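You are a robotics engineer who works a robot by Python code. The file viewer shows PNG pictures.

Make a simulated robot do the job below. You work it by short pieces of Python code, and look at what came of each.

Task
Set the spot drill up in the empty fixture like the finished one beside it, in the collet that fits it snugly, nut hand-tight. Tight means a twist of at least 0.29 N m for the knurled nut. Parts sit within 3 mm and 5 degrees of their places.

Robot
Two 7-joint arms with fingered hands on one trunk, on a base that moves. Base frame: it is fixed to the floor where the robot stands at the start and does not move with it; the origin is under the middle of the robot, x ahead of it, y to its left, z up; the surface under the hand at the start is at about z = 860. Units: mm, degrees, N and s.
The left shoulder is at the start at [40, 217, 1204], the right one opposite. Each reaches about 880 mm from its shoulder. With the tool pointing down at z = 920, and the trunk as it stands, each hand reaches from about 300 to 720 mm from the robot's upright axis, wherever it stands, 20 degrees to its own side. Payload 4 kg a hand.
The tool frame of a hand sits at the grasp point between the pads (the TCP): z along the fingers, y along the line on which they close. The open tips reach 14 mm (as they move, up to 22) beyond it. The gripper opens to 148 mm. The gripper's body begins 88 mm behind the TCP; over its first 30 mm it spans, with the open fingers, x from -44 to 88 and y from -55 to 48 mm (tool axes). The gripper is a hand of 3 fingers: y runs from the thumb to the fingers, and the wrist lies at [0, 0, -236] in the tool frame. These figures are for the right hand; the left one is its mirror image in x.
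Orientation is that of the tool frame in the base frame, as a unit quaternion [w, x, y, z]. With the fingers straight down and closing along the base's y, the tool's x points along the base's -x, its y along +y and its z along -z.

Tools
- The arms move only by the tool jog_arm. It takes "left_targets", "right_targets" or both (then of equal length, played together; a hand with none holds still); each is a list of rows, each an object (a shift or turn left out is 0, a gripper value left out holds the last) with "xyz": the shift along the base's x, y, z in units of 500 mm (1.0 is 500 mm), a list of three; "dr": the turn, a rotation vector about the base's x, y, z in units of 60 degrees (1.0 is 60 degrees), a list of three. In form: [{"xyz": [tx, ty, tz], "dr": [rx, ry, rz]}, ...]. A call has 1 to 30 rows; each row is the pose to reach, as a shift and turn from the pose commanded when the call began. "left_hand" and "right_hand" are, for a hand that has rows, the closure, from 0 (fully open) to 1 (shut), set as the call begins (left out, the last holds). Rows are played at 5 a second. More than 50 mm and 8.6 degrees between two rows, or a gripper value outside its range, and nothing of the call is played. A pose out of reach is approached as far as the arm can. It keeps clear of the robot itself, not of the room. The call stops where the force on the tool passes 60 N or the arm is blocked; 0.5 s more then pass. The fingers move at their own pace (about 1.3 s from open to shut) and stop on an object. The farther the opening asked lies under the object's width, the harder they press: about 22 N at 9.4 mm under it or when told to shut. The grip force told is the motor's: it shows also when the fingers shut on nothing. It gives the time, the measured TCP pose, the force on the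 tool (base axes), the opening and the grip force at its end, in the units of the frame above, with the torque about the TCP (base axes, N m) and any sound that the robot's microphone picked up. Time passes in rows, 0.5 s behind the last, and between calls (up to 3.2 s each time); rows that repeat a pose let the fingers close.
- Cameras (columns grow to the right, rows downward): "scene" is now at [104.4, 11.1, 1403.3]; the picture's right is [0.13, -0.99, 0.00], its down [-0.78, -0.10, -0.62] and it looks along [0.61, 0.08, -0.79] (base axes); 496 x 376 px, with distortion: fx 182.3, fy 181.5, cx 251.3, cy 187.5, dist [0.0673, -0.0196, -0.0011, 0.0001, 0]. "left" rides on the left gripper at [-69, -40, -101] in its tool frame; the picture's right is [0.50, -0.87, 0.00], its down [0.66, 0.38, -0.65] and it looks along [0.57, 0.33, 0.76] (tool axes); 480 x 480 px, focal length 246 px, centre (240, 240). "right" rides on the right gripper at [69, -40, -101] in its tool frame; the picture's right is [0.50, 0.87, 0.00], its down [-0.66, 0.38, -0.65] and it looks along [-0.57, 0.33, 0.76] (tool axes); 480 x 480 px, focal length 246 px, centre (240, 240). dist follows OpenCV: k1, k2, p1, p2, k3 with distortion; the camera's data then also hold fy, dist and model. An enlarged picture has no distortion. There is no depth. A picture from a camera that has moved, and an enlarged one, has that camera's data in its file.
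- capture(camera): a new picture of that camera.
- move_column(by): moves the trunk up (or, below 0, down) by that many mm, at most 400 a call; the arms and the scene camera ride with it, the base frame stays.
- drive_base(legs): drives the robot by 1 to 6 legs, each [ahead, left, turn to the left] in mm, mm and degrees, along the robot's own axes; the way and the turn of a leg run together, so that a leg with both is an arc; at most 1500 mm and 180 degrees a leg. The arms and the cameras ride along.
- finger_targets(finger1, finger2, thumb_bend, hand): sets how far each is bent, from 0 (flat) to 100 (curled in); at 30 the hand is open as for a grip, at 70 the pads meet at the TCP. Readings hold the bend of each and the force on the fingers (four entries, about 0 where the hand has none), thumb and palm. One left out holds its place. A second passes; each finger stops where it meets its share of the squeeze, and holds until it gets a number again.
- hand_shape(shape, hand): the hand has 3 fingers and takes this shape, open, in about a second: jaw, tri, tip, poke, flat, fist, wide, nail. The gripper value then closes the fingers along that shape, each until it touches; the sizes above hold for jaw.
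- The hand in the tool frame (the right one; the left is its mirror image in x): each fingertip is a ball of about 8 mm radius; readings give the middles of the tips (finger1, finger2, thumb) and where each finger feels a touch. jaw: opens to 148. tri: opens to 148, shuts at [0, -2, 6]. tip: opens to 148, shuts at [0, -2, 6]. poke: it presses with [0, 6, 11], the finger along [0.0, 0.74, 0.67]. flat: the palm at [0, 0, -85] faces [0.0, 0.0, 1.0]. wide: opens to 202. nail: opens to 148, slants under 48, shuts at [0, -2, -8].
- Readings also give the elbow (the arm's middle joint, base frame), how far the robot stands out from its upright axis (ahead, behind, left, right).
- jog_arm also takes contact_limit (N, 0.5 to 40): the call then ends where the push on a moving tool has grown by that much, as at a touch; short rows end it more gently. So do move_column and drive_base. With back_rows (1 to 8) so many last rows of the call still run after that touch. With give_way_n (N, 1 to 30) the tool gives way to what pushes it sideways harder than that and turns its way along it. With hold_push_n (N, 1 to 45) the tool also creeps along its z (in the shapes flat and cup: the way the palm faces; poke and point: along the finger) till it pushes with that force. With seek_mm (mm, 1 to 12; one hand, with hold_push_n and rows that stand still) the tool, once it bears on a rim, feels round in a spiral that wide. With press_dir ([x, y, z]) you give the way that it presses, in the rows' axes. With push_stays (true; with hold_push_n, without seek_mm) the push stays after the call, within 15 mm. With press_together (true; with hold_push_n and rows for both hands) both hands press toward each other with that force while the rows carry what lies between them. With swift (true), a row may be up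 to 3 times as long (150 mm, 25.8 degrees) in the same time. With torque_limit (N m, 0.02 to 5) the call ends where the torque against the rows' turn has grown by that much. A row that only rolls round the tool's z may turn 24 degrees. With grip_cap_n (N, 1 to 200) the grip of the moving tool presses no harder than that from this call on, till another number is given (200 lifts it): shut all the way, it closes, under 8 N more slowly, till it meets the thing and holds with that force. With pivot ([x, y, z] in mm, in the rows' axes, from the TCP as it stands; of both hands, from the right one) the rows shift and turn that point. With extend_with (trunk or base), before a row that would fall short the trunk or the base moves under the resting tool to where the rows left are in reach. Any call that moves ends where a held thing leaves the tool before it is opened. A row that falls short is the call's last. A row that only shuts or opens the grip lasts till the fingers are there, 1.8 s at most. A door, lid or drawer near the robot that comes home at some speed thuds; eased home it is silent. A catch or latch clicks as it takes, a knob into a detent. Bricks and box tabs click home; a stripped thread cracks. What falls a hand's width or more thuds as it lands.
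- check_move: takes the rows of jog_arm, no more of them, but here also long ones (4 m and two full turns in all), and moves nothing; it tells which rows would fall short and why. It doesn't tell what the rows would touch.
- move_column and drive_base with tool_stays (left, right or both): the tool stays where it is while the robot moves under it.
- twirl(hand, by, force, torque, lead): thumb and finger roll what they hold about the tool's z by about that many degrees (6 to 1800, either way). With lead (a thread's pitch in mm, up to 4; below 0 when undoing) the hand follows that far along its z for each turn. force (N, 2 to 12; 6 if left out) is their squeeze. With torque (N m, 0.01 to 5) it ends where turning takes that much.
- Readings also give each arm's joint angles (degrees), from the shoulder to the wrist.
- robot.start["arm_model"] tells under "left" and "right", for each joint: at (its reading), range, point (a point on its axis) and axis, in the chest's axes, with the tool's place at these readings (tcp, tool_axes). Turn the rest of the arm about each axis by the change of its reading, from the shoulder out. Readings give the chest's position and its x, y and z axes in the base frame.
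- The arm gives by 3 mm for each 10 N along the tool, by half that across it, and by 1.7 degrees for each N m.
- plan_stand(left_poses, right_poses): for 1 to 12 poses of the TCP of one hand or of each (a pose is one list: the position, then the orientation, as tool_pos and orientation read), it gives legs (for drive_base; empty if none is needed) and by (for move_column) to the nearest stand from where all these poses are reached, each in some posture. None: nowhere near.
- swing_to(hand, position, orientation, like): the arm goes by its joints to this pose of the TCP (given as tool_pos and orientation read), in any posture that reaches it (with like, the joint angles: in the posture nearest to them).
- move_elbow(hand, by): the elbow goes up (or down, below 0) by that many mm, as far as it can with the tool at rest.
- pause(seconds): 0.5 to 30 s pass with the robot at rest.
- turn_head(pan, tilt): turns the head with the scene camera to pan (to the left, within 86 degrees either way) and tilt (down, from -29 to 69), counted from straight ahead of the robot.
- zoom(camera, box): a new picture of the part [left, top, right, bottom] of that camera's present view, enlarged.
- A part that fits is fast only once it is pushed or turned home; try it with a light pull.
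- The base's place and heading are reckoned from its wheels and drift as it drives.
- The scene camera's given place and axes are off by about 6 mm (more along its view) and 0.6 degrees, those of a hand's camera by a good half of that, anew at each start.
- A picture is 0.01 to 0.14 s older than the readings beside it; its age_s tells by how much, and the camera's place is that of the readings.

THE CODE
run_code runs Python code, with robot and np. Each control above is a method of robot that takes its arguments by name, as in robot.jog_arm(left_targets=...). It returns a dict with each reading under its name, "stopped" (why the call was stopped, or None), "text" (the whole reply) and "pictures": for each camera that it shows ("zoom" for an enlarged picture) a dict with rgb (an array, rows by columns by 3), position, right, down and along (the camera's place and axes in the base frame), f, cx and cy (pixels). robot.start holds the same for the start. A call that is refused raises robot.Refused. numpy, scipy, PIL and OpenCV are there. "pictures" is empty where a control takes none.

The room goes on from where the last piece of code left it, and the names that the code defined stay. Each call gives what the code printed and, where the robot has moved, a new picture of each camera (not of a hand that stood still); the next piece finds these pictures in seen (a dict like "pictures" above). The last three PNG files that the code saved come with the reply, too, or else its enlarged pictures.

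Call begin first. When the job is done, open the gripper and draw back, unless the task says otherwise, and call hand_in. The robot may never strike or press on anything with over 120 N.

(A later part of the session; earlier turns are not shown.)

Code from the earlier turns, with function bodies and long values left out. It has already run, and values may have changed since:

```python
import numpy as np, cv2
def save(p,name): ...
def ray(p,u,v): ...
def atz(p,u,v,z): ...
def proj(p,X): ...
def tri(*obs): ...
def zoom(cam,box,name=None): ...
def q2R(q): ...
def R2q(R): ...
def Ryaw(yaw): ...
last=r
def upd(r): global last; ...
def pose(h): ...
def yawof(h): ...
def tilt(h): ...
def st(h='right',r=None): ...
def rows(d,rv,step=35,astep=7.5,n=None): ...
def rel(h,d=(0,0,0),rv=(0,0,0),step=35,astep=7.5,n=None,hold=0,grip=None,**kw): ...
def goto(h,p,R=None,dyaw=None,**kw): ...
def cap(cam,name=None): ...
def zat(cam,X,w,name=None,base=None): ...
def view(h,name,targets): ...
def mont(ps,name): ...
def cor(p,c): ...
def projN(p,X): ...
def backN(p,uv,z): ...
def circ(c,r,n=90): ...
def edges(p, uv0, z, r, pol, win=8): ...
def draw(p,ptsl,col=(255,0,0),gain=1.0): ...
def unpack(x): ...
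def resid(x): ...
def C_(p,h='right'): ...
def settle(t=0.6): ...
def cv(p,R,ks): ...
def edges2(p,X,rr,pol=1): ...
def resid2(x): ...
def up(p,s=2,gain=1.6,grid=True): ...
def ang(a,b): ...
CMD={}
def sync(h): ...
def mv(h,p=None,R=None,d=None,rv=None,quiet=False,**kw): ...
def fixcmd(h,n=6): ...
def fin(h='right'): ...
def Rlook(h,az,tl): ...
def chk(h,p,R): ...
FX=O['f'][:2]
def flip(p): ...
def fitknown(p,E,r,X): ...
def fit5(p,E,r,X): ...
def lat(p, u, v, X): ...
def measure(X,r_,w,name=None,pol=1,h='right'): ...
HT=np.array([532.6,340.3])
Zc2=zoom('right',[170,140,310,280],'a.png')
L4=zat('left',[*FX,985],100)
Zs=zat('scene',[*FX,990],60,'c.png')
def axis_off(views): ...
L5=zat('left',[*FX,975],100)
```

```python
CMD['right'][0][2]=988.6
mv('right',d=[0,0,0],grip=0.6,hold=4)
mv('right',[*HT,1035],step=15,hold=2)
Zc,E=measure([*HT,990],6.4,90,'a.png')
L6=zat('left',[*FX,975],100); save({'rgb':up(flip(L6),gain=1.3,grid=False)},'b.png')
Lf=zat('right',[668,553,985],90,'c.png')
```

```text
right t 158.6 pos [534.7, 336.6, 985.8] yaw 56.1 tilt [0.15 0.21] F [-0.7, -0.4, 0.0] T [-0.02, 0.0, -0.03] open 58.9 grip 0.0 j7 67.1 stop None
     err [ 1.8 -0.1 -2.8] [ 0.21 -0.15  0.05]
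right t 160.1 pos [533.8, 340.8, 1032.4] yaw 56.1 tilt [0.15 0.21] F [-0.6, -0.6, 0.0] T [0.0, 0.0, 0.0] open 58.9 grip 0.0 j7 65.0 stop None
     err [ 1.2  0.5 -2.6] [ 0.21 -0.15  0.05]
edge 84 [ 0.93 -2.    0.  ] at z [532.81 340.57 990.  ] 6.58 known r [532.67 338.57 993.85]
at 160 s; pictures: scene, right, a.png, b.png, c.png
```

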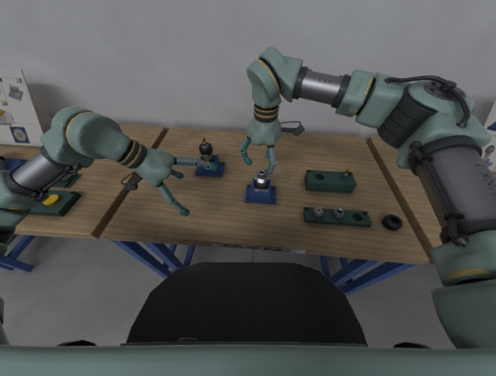

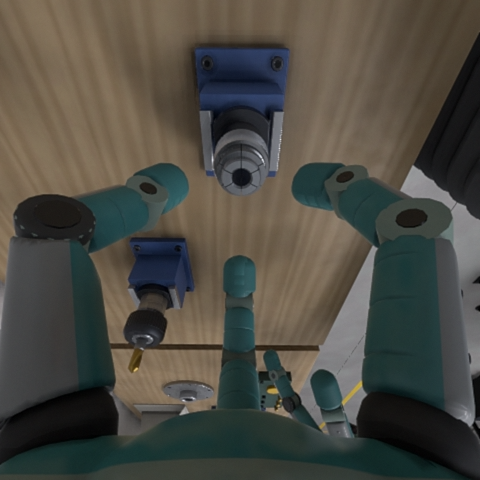

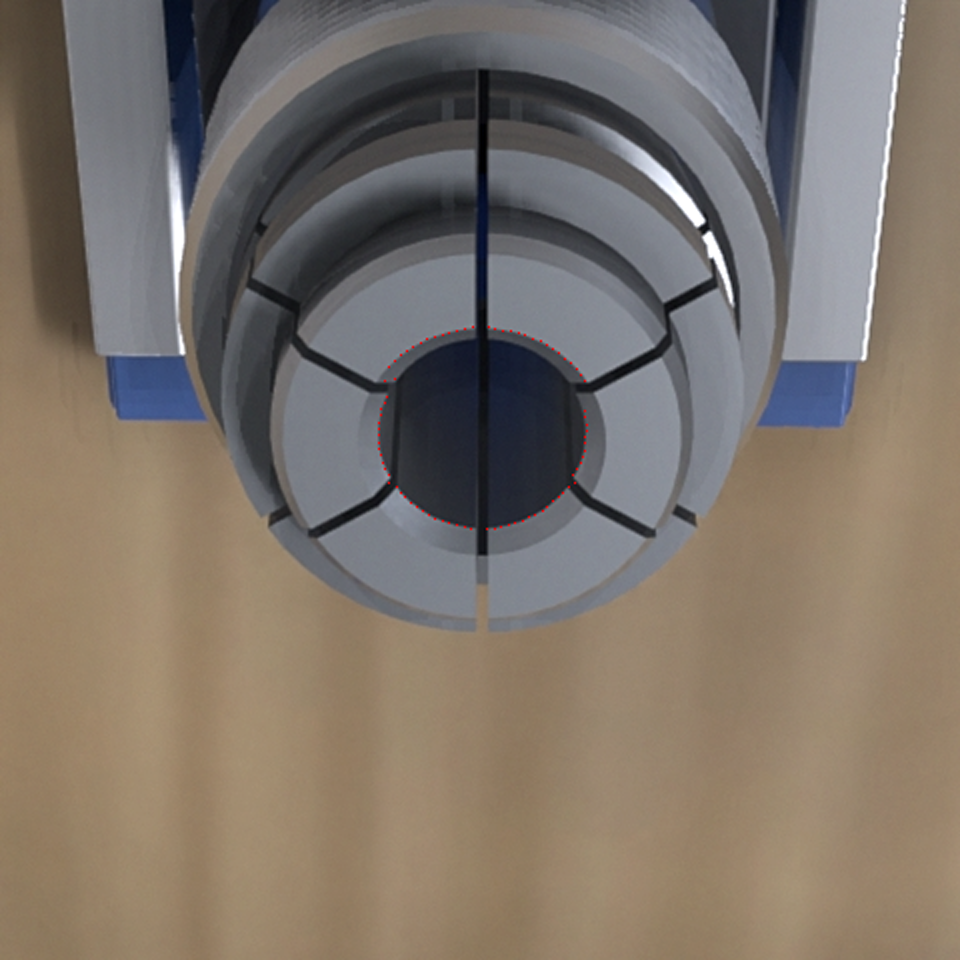

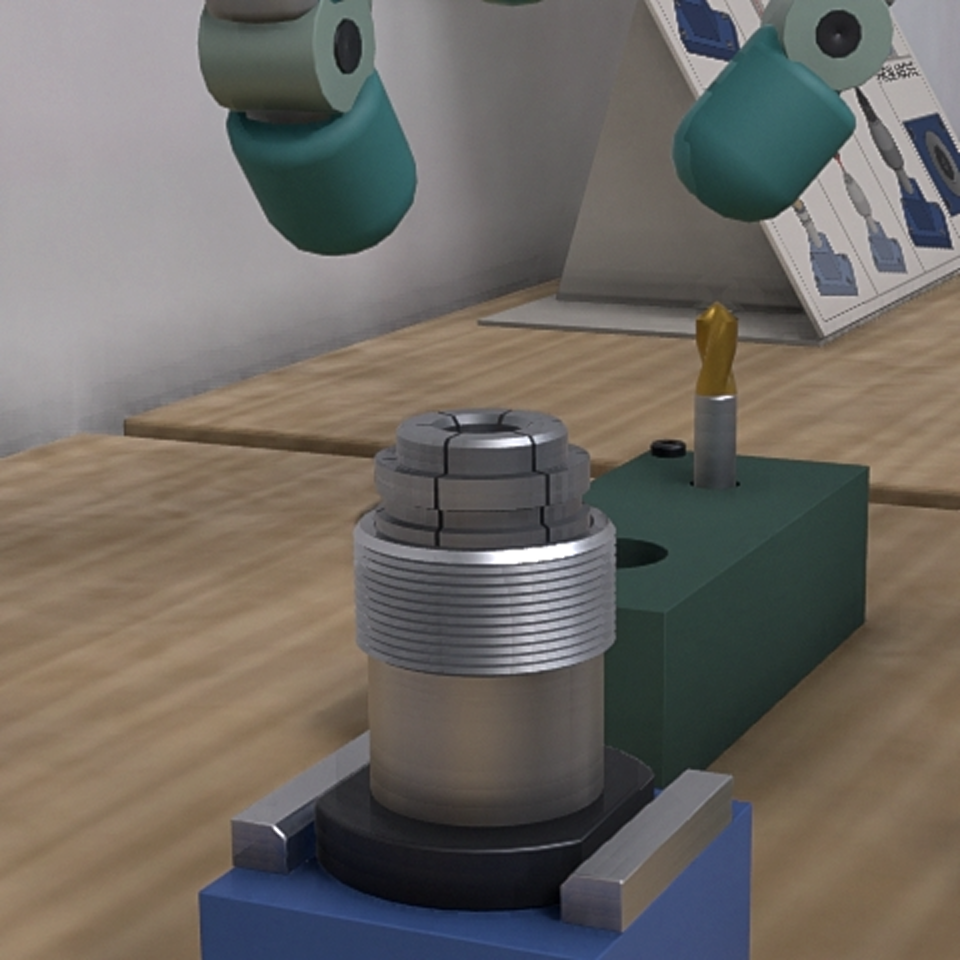

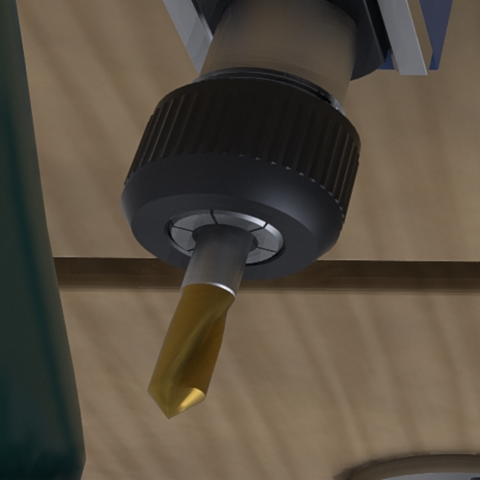

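```python
CMD['right'][0]+=np.array([0.8,0.3,-2.6])
DX=np.array([578.6,31.0])
mv('right',[550,200,1045],Ryaw(56),grip=0.6)
mv('right',[DX[0]-30,DX[1]-50,1010],Ryaw(30),hold=3)
D1=zat('right',[*DX,940],100)
mv('right',[DX[0]+50,DX[1]-30,1010],Ryaw(120),hold=3)
D2=zat('right',[*DX,940],100)
mont([up(D1),up(D2)],'a.png')
```

```text
right t 161.6 pos [549.4, 199.7, 1045.8] yaw 56.2 tilt [0.09 0.31] F [-0.2, -0.1, 0.1] T [0.01, -0.03, 0.02] open 58.9 grip 0.1 j7 51.5 stop None
     err [-0.6 -0.3  0.8] [ 0.31 -0.09  0.21]
right t 164.5 pos [549.4, -18.0, 1011.2] yaw 30.4 tilt [-0.03  0.11] F [0.7, 0.6, -0.2] T [-0.01, -0.01, 0.03] open 58.9 grip 0.0 j7 49.7 stop None
     err [0.8 1.  1.2] [0.11 0.03 0.38]
right t 168.2 pos [627.9, 1.4, 1011.3] yaw 120.0 tilt [-0.36  0.07] F [-0.4, 0.2, 0.3] T [0.01, 0.03, -0.03] open 58.9 grip 0.1 j7 -50.1 stop None
     err [-0.7  0.4  1.3] [ 0.07  0.36 -0.  ]
at 168 s; pictures: scene, right, a.png
```

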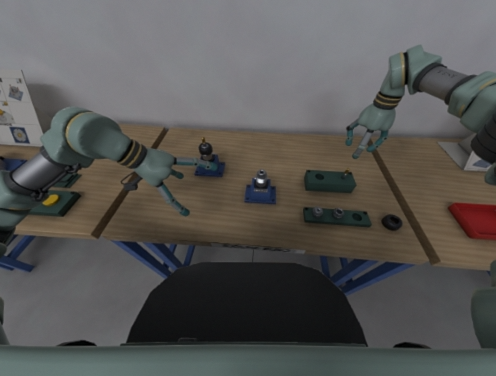

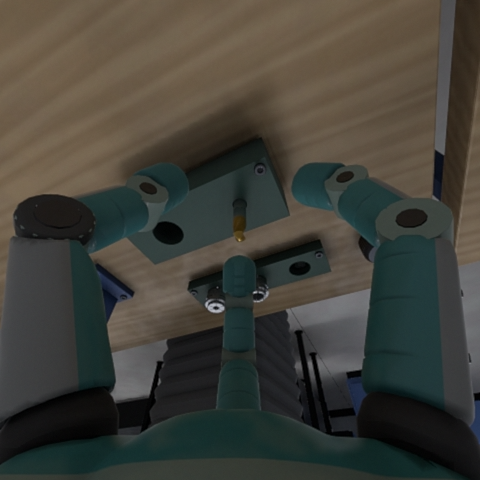

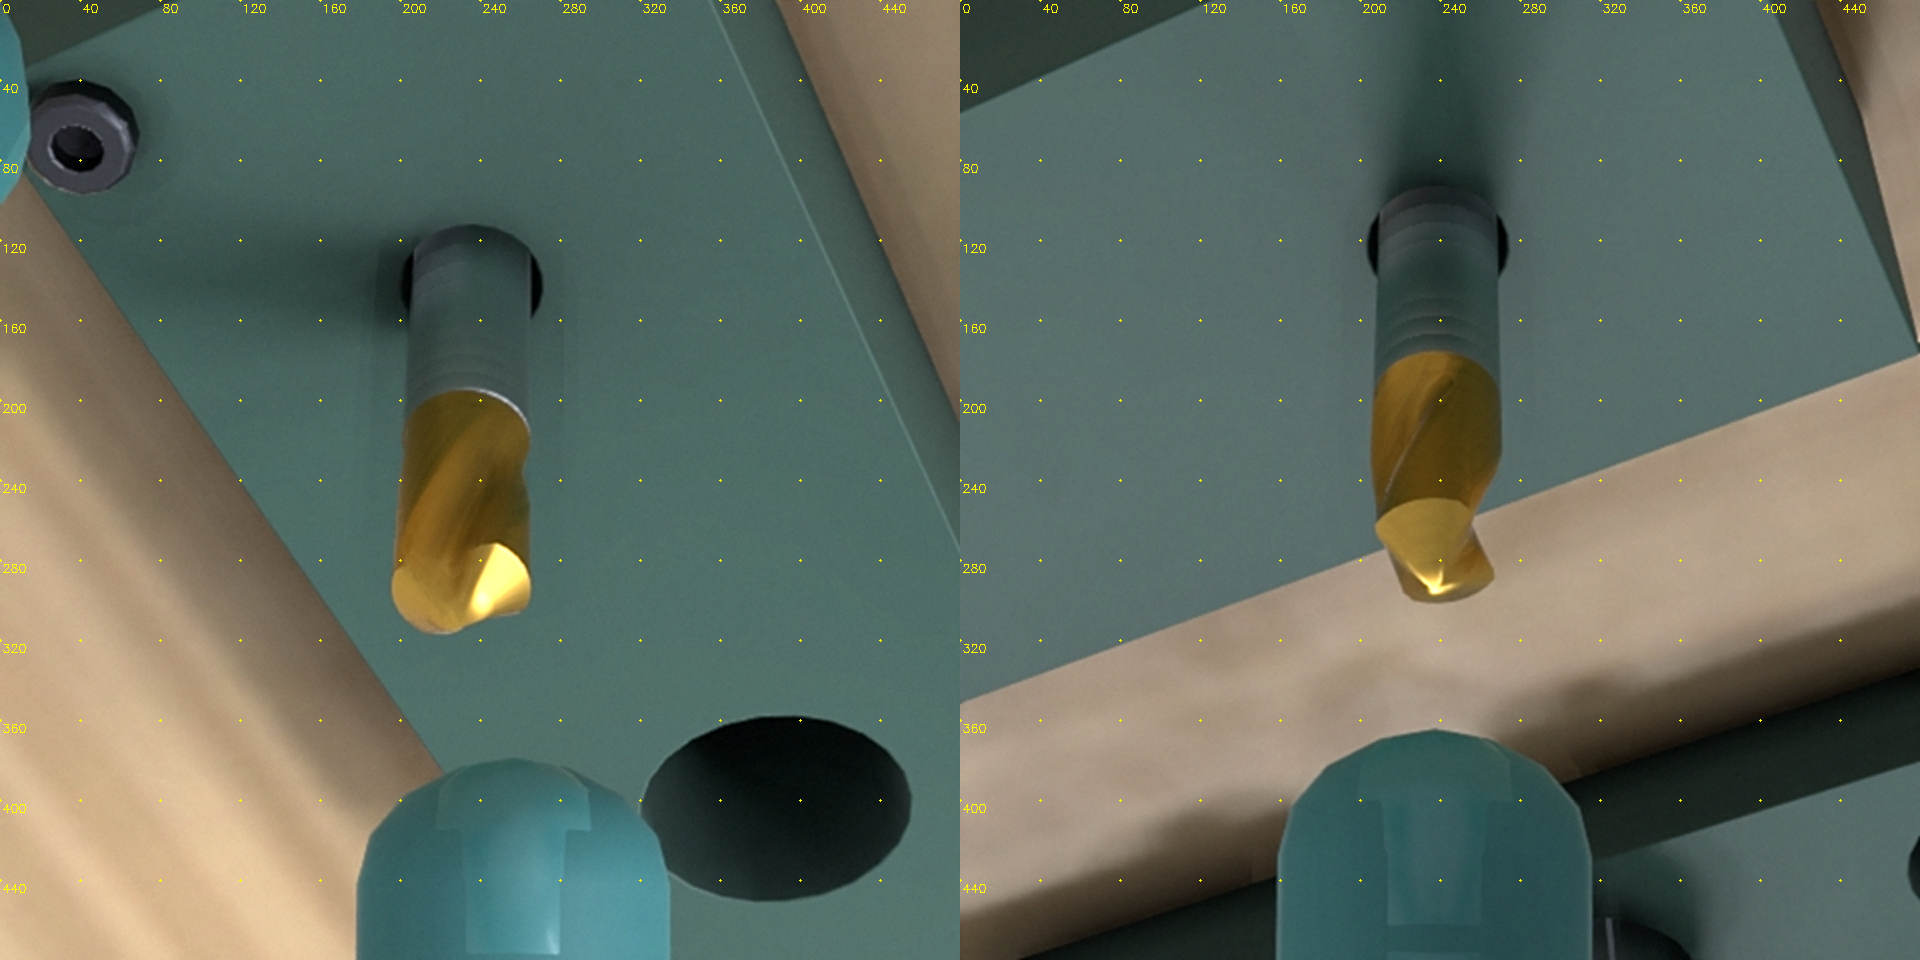

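```python
a,b=C_(D1),C_(D2)
t1=tri((a,235.8,142),(b,239,122)); t2=tri((a,233.5,219),(b,238.5,200)); t3=tri((a,230.5,311),(b,237.5,296))
print(t1,t2,t3)
DX=(t1[0][:2]+t2[0][:2]+t3[0][:2])/3
CMD['right'][0]+=np.array([0,0.4,1.0])
mv('right',[*DX,1000],Ryaw(90),grip=0.7,hold=2)
mv('right',[*DX,948],step=10,hold=3,contact_limit=4)
Zd0=zoom('right',[170,140,310,280],'a.png')
Ld=zat('left',[*DX,945],80); save({'rgb':up(flip(Ld),gain=1.3,grid=False)},'b.png')
```

```text
(array([580.9,  31.1, 911.3]), [0.6, 0.6]) (array([580.9,  31.1, 937.1]), [0.5, 0.5]) (array([580.7,  31.1, 963.3]), [0.3, 0.3])
right t 169.8 pos [581.4, 31.1, 998.6] yaw 89.9 tilt [0.08 0.24] F [0.1, 0.6, 0.0] T [-0.01, 0.0, 0.01] open 43.1 grip 0.1 j7 -4.3 stop None
     err [ 0.6 -0.  -1.4] [ 0.24 -0.08 -0.08]
right t 172.6 pos [580.8, 31.9, 946.0] yaw 90.0 tilt [0.08 0.24] F [0.4, -0.6, -0.2] T [0.01, 0.02, 0.0] open 43.1 grip 0.0 j7 -1.4 stop None
     err [-0.   0.8 -2. ] [ 0.24 -0.08  0.  ]
at 173 s; pictures: scene, right, a.png, b.png
```

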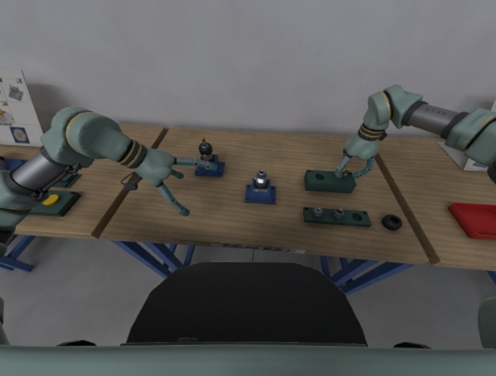

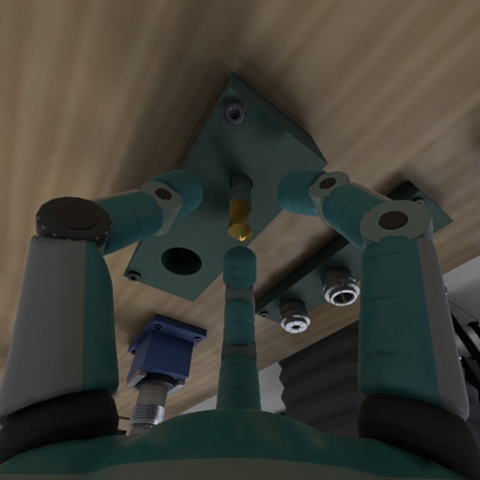

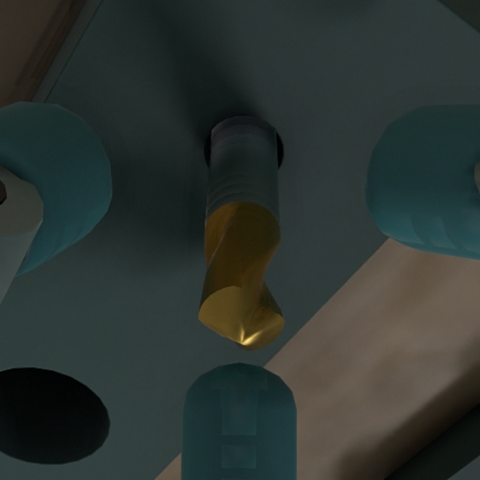

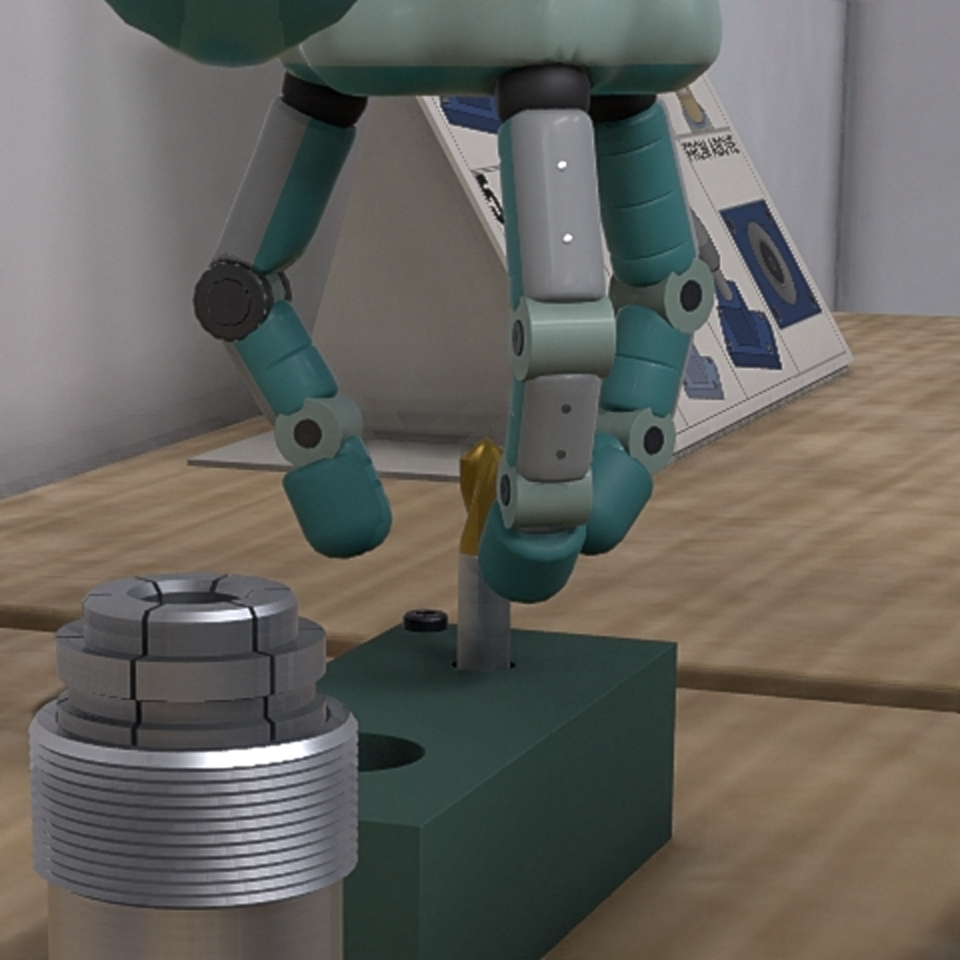

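```python
CMD['right'][0]+=np.array([0,0,-1.4])
mv('right',d=[0,0,-6],n=2,hold=2)
mv('right',d=[0,0,0],grip=1.0,hold=8,grip_cap_n=14); fin(); print(last.get('right_touch'),last.get('right_mean force'))
Zd1=zoom('right',[170,140,310,280],'a.png')
Ld=zat('left',[*DX,945],80); save({'rgb':up(flip(Ld),gain=1.3,grid=False)},'b.png')
```

```text
right t 173.7 pos [580.5, 30.3, 941.0] yaw 90.0 tilt [0.08 0.24] F [-1.0, 0.6, -0.2] T [0.02, -0.01, 0.01] open 43.1 grip 0.1 j7 -1.3 stop None
     err [-0.3 -0.8  0.4] [ 0.24 -0.08  0.  ]
right t 177.3 pos [580.5, 30.1, 940.7] yaw 90.0 tilt [0.08 0.24] F [0.6, 0.6, -0.3] T [-0.01, -0.01, 0.01] open 6.8 grip 14.1 j7 -1.2 stop None
     err [-0.3 -1.   0.1] [ 0.24 -0.08  0.  ]
   tips [[9.9, 6.1, 5.8], [-8.1, 4.7, 6.1], [0.0, -12.3, 5.2]] ff [13.1, 12.3, 0.0, 0.0, 13.5, 0.0]
[[5.7, 3.1, 6.2], [-3.6, 1.9, 6.3], [1.3, -6.6, 6.2]] [-0.07, 0.03, 0.07]
at 177 s; pictures: scene, right, a.png, b.png
```

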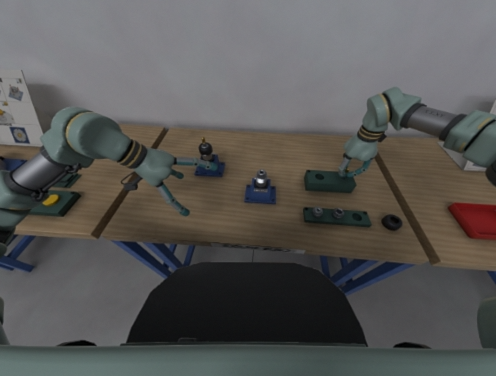

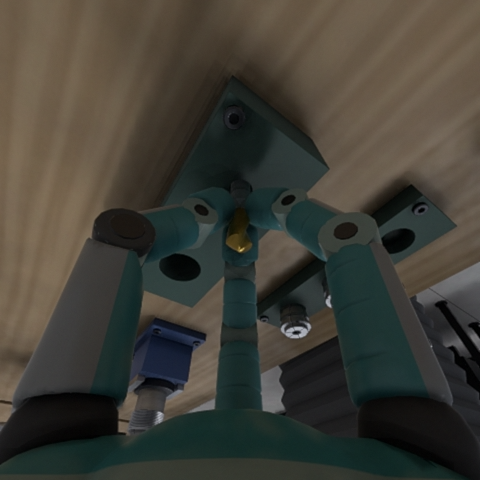

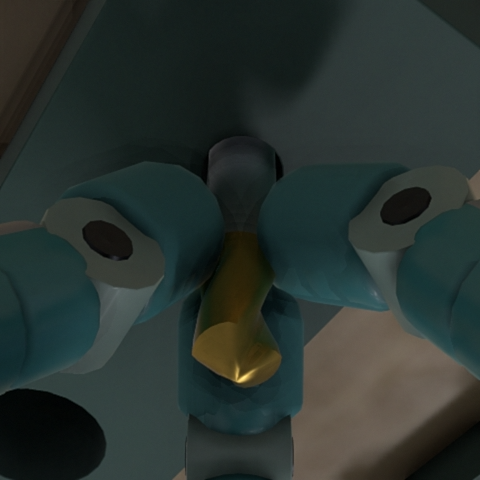

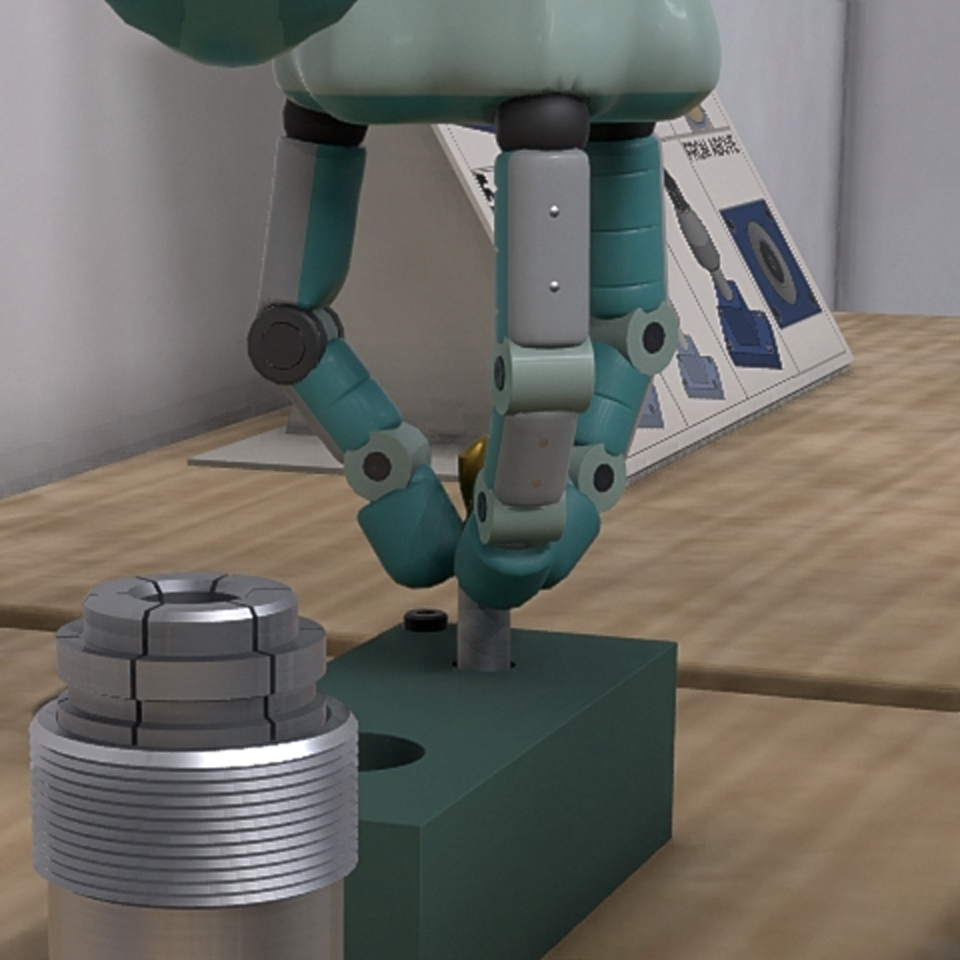

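```python
mv('right',d=[0,0,45],step=5,hold=1,contact_limit=8); print(last.get('right_mean force'))
assert not last['stopped']
mv('right',d=[0,0,35],step=10,hold=3); fin()
Ld2=zat('left',[*DX,985],80); save({'rgb':up(Ld2,gain=1.3)},'b.png')
Zs=zat('scene',[*DX,990],70,'c.png')
```

```text
right t 179.6 pos [581.7, 30.2, 986.8] yaw 90.0 tilt [0.   0.32] F [0.5, 0.1, -0.3] T [0.01, 0.0, 0.01] open 6.8 grip 14.1 j7 -3.7 stop None
     err [ 0.9 -0.9  1.2] [ 0.32 -0.    0.  ]
None
right t 181.0 pos [579.9, 30.1, 1020.1] yaw 90.0 tilt [0.   0.32] F [-0.8, -0.4, -0.7] T [0.02, -0.01, -0.02] open 7.6 grip 14.2 j7 -5.9 stop None
     err [-0.9 -1.  -0.5] [ 0.32 -0.    0.  ]
   tips [[9.9, 6.1, 5.8], [-8.1, 4.7, 6.1], [0.2, -12.4, 5.1]] ff [13.4, 11.6, 0.0, 0.0, 14.0, 0.0]
at 181 s; pictures: scene, right, b.png, c.png
```

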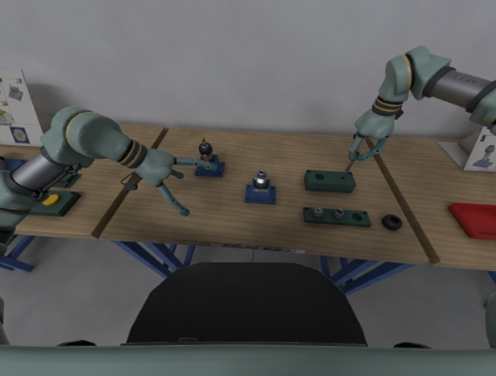

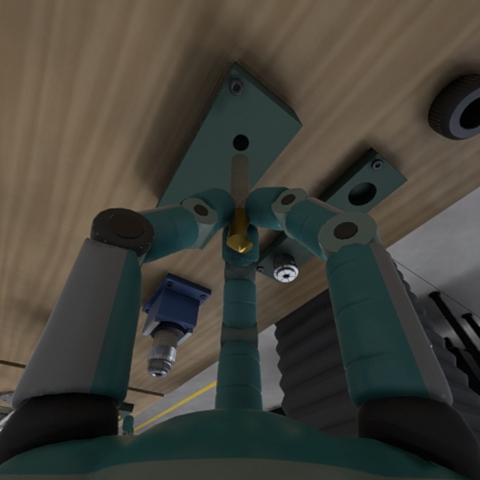

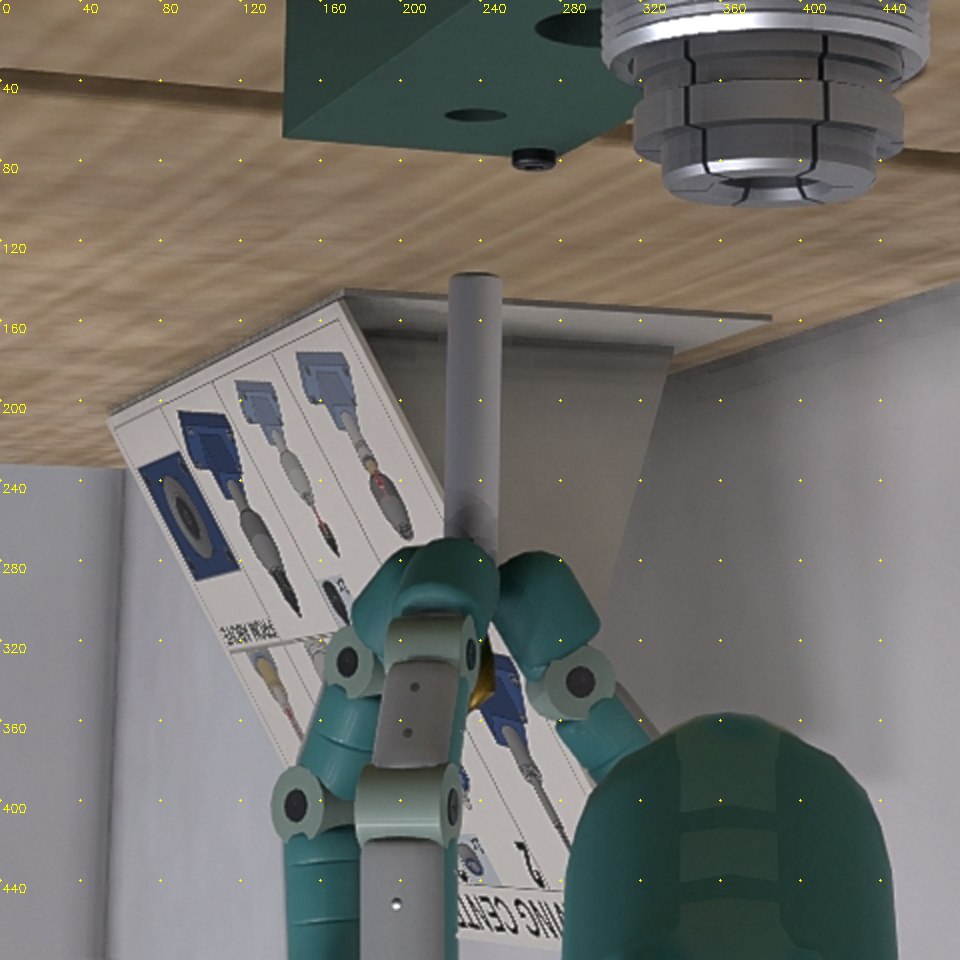

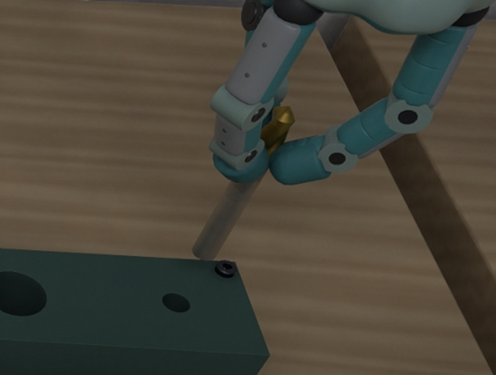

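```python
mv('right',d=[0,0,70],step=20)
mv('right',[*HT,1090],Ryaw(-9),step=25,astep=6,hold=1)
mv('right',[*HT,1071],step=8,hold=3,contact_limit=3); fin()
Zd2=zoom('right',[180,120,300,260])
L7=zat('left',[*FX,1020],100)
mont([up(Zd2),up(L7,gain=1.3)],'a.png')
```

```text
right t 182.4 pos [580.8, 31.8, 1091.6] yaw 90.0 tilt [0.   0.32] F [-0.4, -0.2, -1.2] T [-0.01, 0.01, -0.02] open 7.6 grip 13.6 j7 -11.8 stop None
     err [-0.   0.7  1. ] [ 0.32 -0.    0.  ]
right t 187.1 pos [532.2, 341.2, 1090.0] yaw -8.8 tilt [ 0.11 -0.12] F [0.8, 0.5, -1.1] T [0.01, 0.02, 0.03] open 8.1 grip 14.3 j7 120.9 stop None
     err [-0.4  0.9  0. ] [-0.12 -0.11  0.17]
right t 188.6 pos [533.0, 339.5, 1072.4] yaw -8.8 tilt [ 0.11 -0.12] F [-0.9, 1.4, -1.4] T [0.02, -0.01, -0.02] open 7.8 grip 14.2 j7 122.1 stop None
     err [ 0.4 -0.8  1.4] [-0.12 -0.11  0.17]
   tips [[9.8, 4.7, 6.1], [-8.1, 4.7, 6.1], [0.2, -12.4, 5.1]] ff [13.9, 11.0, 0.0, 0.0, 14.6, 0.1]
at 189 s; pictures: scene, right, a.png
```

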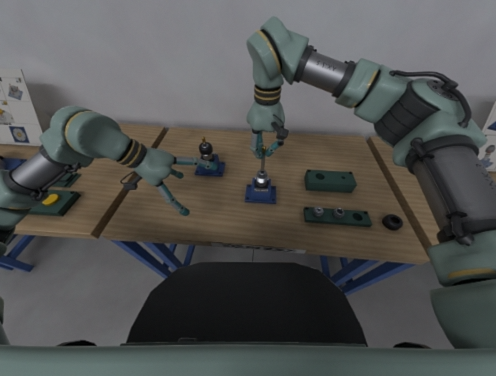

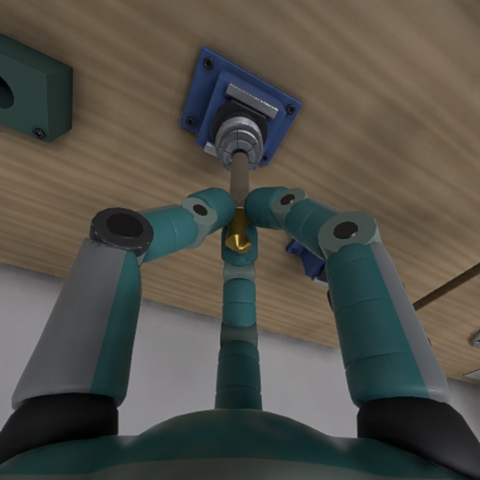

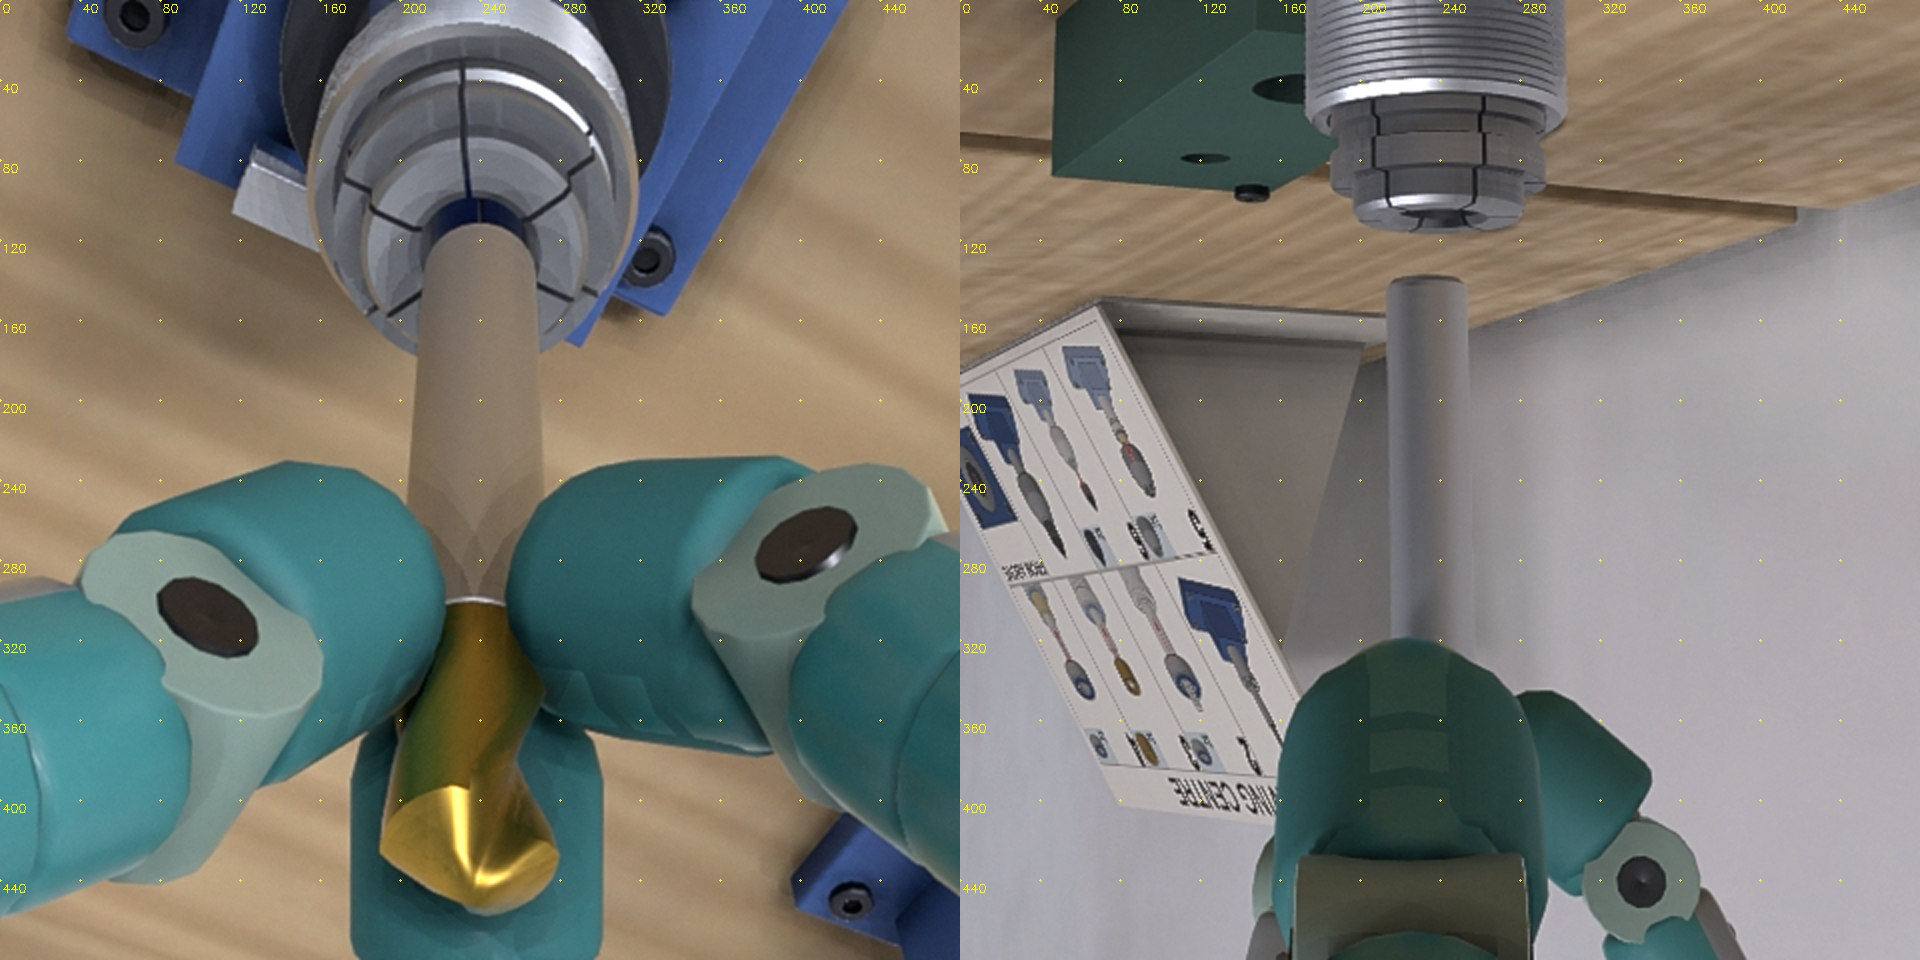

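```python
print('end'); axis_off([(L7,(239.5,105),991,(233.5,142),1000),(C_(Zd2),(237.5,126),991,(239.5,140),1000)])
print('top'); axis_off([(L7,(239.5,105),991,(237,310),1050),(C_(Zd2),(237.5,126),991,(237.5,250),1050)])
```

```text
end
   n [0.93 0.36] ref -1.16 off -1.77
   n [-0.35  0.94] ref -1.19 off 0.51
  xy [-1.83 -0.15]
top
   n [0.93 0.36] ref -1.16 off -0.69
   n [-0.35  0.94] ref -1.19 off 0.51
  xy [-0.82  0.23]
at 189 s; pictures: none, as the robot has not moved
```

```python
mv('right',d=[0.4,-0.35,-5],rv=[0.4,-1.15,0],n=3,hold=3)
Zd2=zoom('right',[180,120,300,260])
L7=zat('left',[*FX,1020],100)
mont([up(Zd2),up(L7,gain=1.3)],'a.png')
```

```text
right t 189.9 pos [531.9, 340.3, 1067.0] yaw -8.8 tilt [1.16 0.14] F [-0.1, -0.7, -0.1] T [0.01, -0.02, -0.02] open 7.8 grip 13.6 j7 123.6 stop None
     err [-1.1  0.4  1. ] [-0.26 -0.01  0.16]
at 190 s; pictures: scene, right, a.png
```

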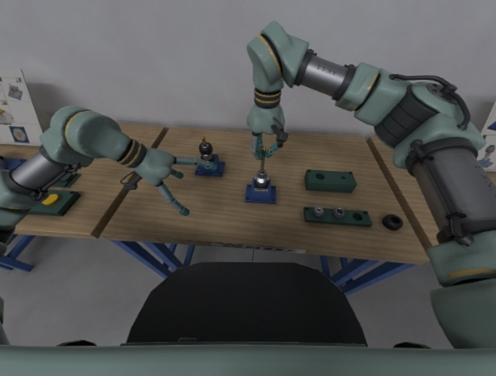

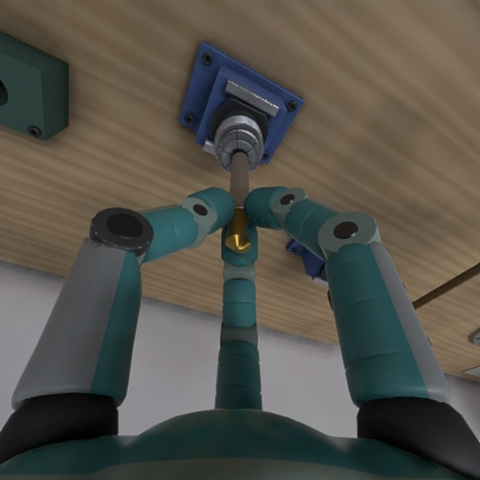

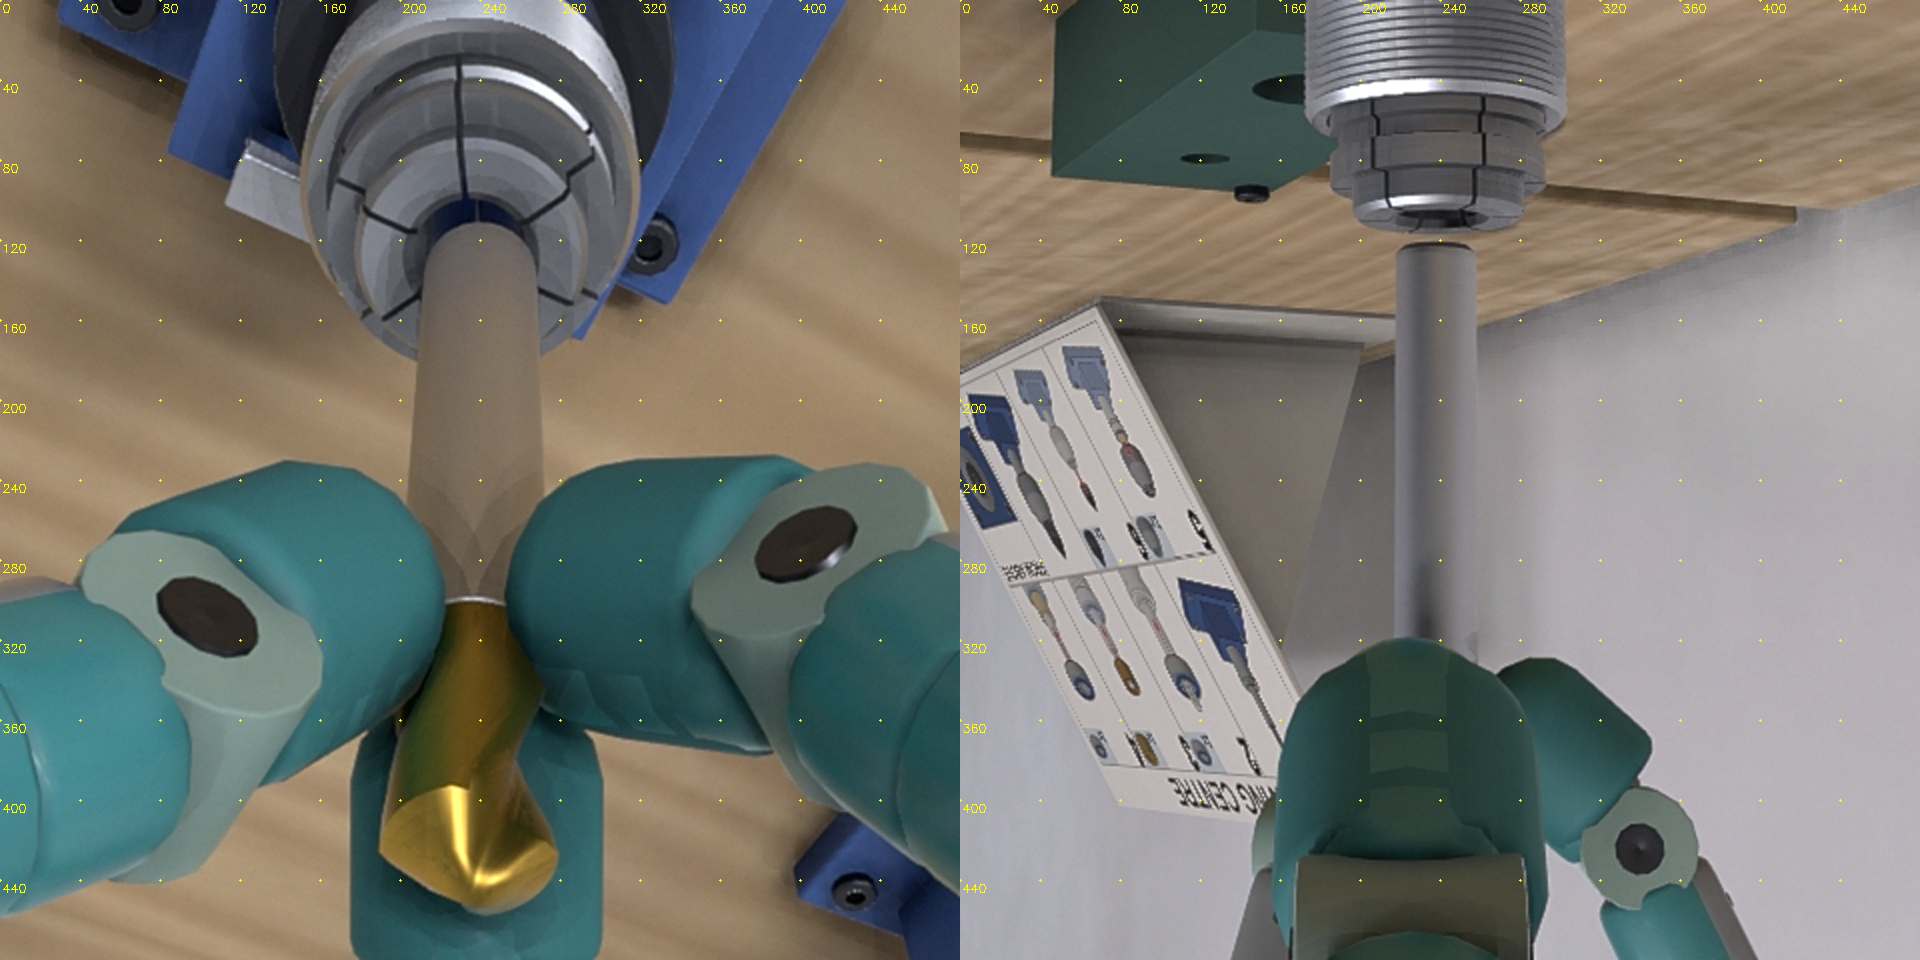

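```python
mv('right',d=[0.75,-0.75,-1],n=1,hold=2)
mv('right',d=[0,0,-16],step=1.5,hold=2,contact_limit=3); print(last.get('right_mean force'))
Zd2=zoom('right',[180,120,300,260])
L7=zat('left',[*FX,1020],100)
mont([up(Zd2),up(L7,gain=1.3)],'a.png')
```

```text
right t 190.6 pos [533.7, 340.6, 1065.0] yaw -9.0 tilt [1.17 0.25] F [-0.4, -0.3, -0.4] T [-0.04, -0.03, 0.01] open 7.8 grip 13.6 j7 123.6 stop None
     err [-0.   1.4  0. ] [-0.15 -0.02  0.05]
right t 193.8 pos [533.9, 339.6, 1050.4] yaw -8.9 tilt [1.05 0.15] F [-1.0, -0.1, -1.1] T [-0.02, 0.01, 0.0] open 7.3 grip 14.2 j7 124.5 stop None
     err [0.1 0.4 1.4] [-0.25  0.1   0.05]
[0.16, 0.13, -0.82]
at 194 s; pictures: scene, right, a.png
```

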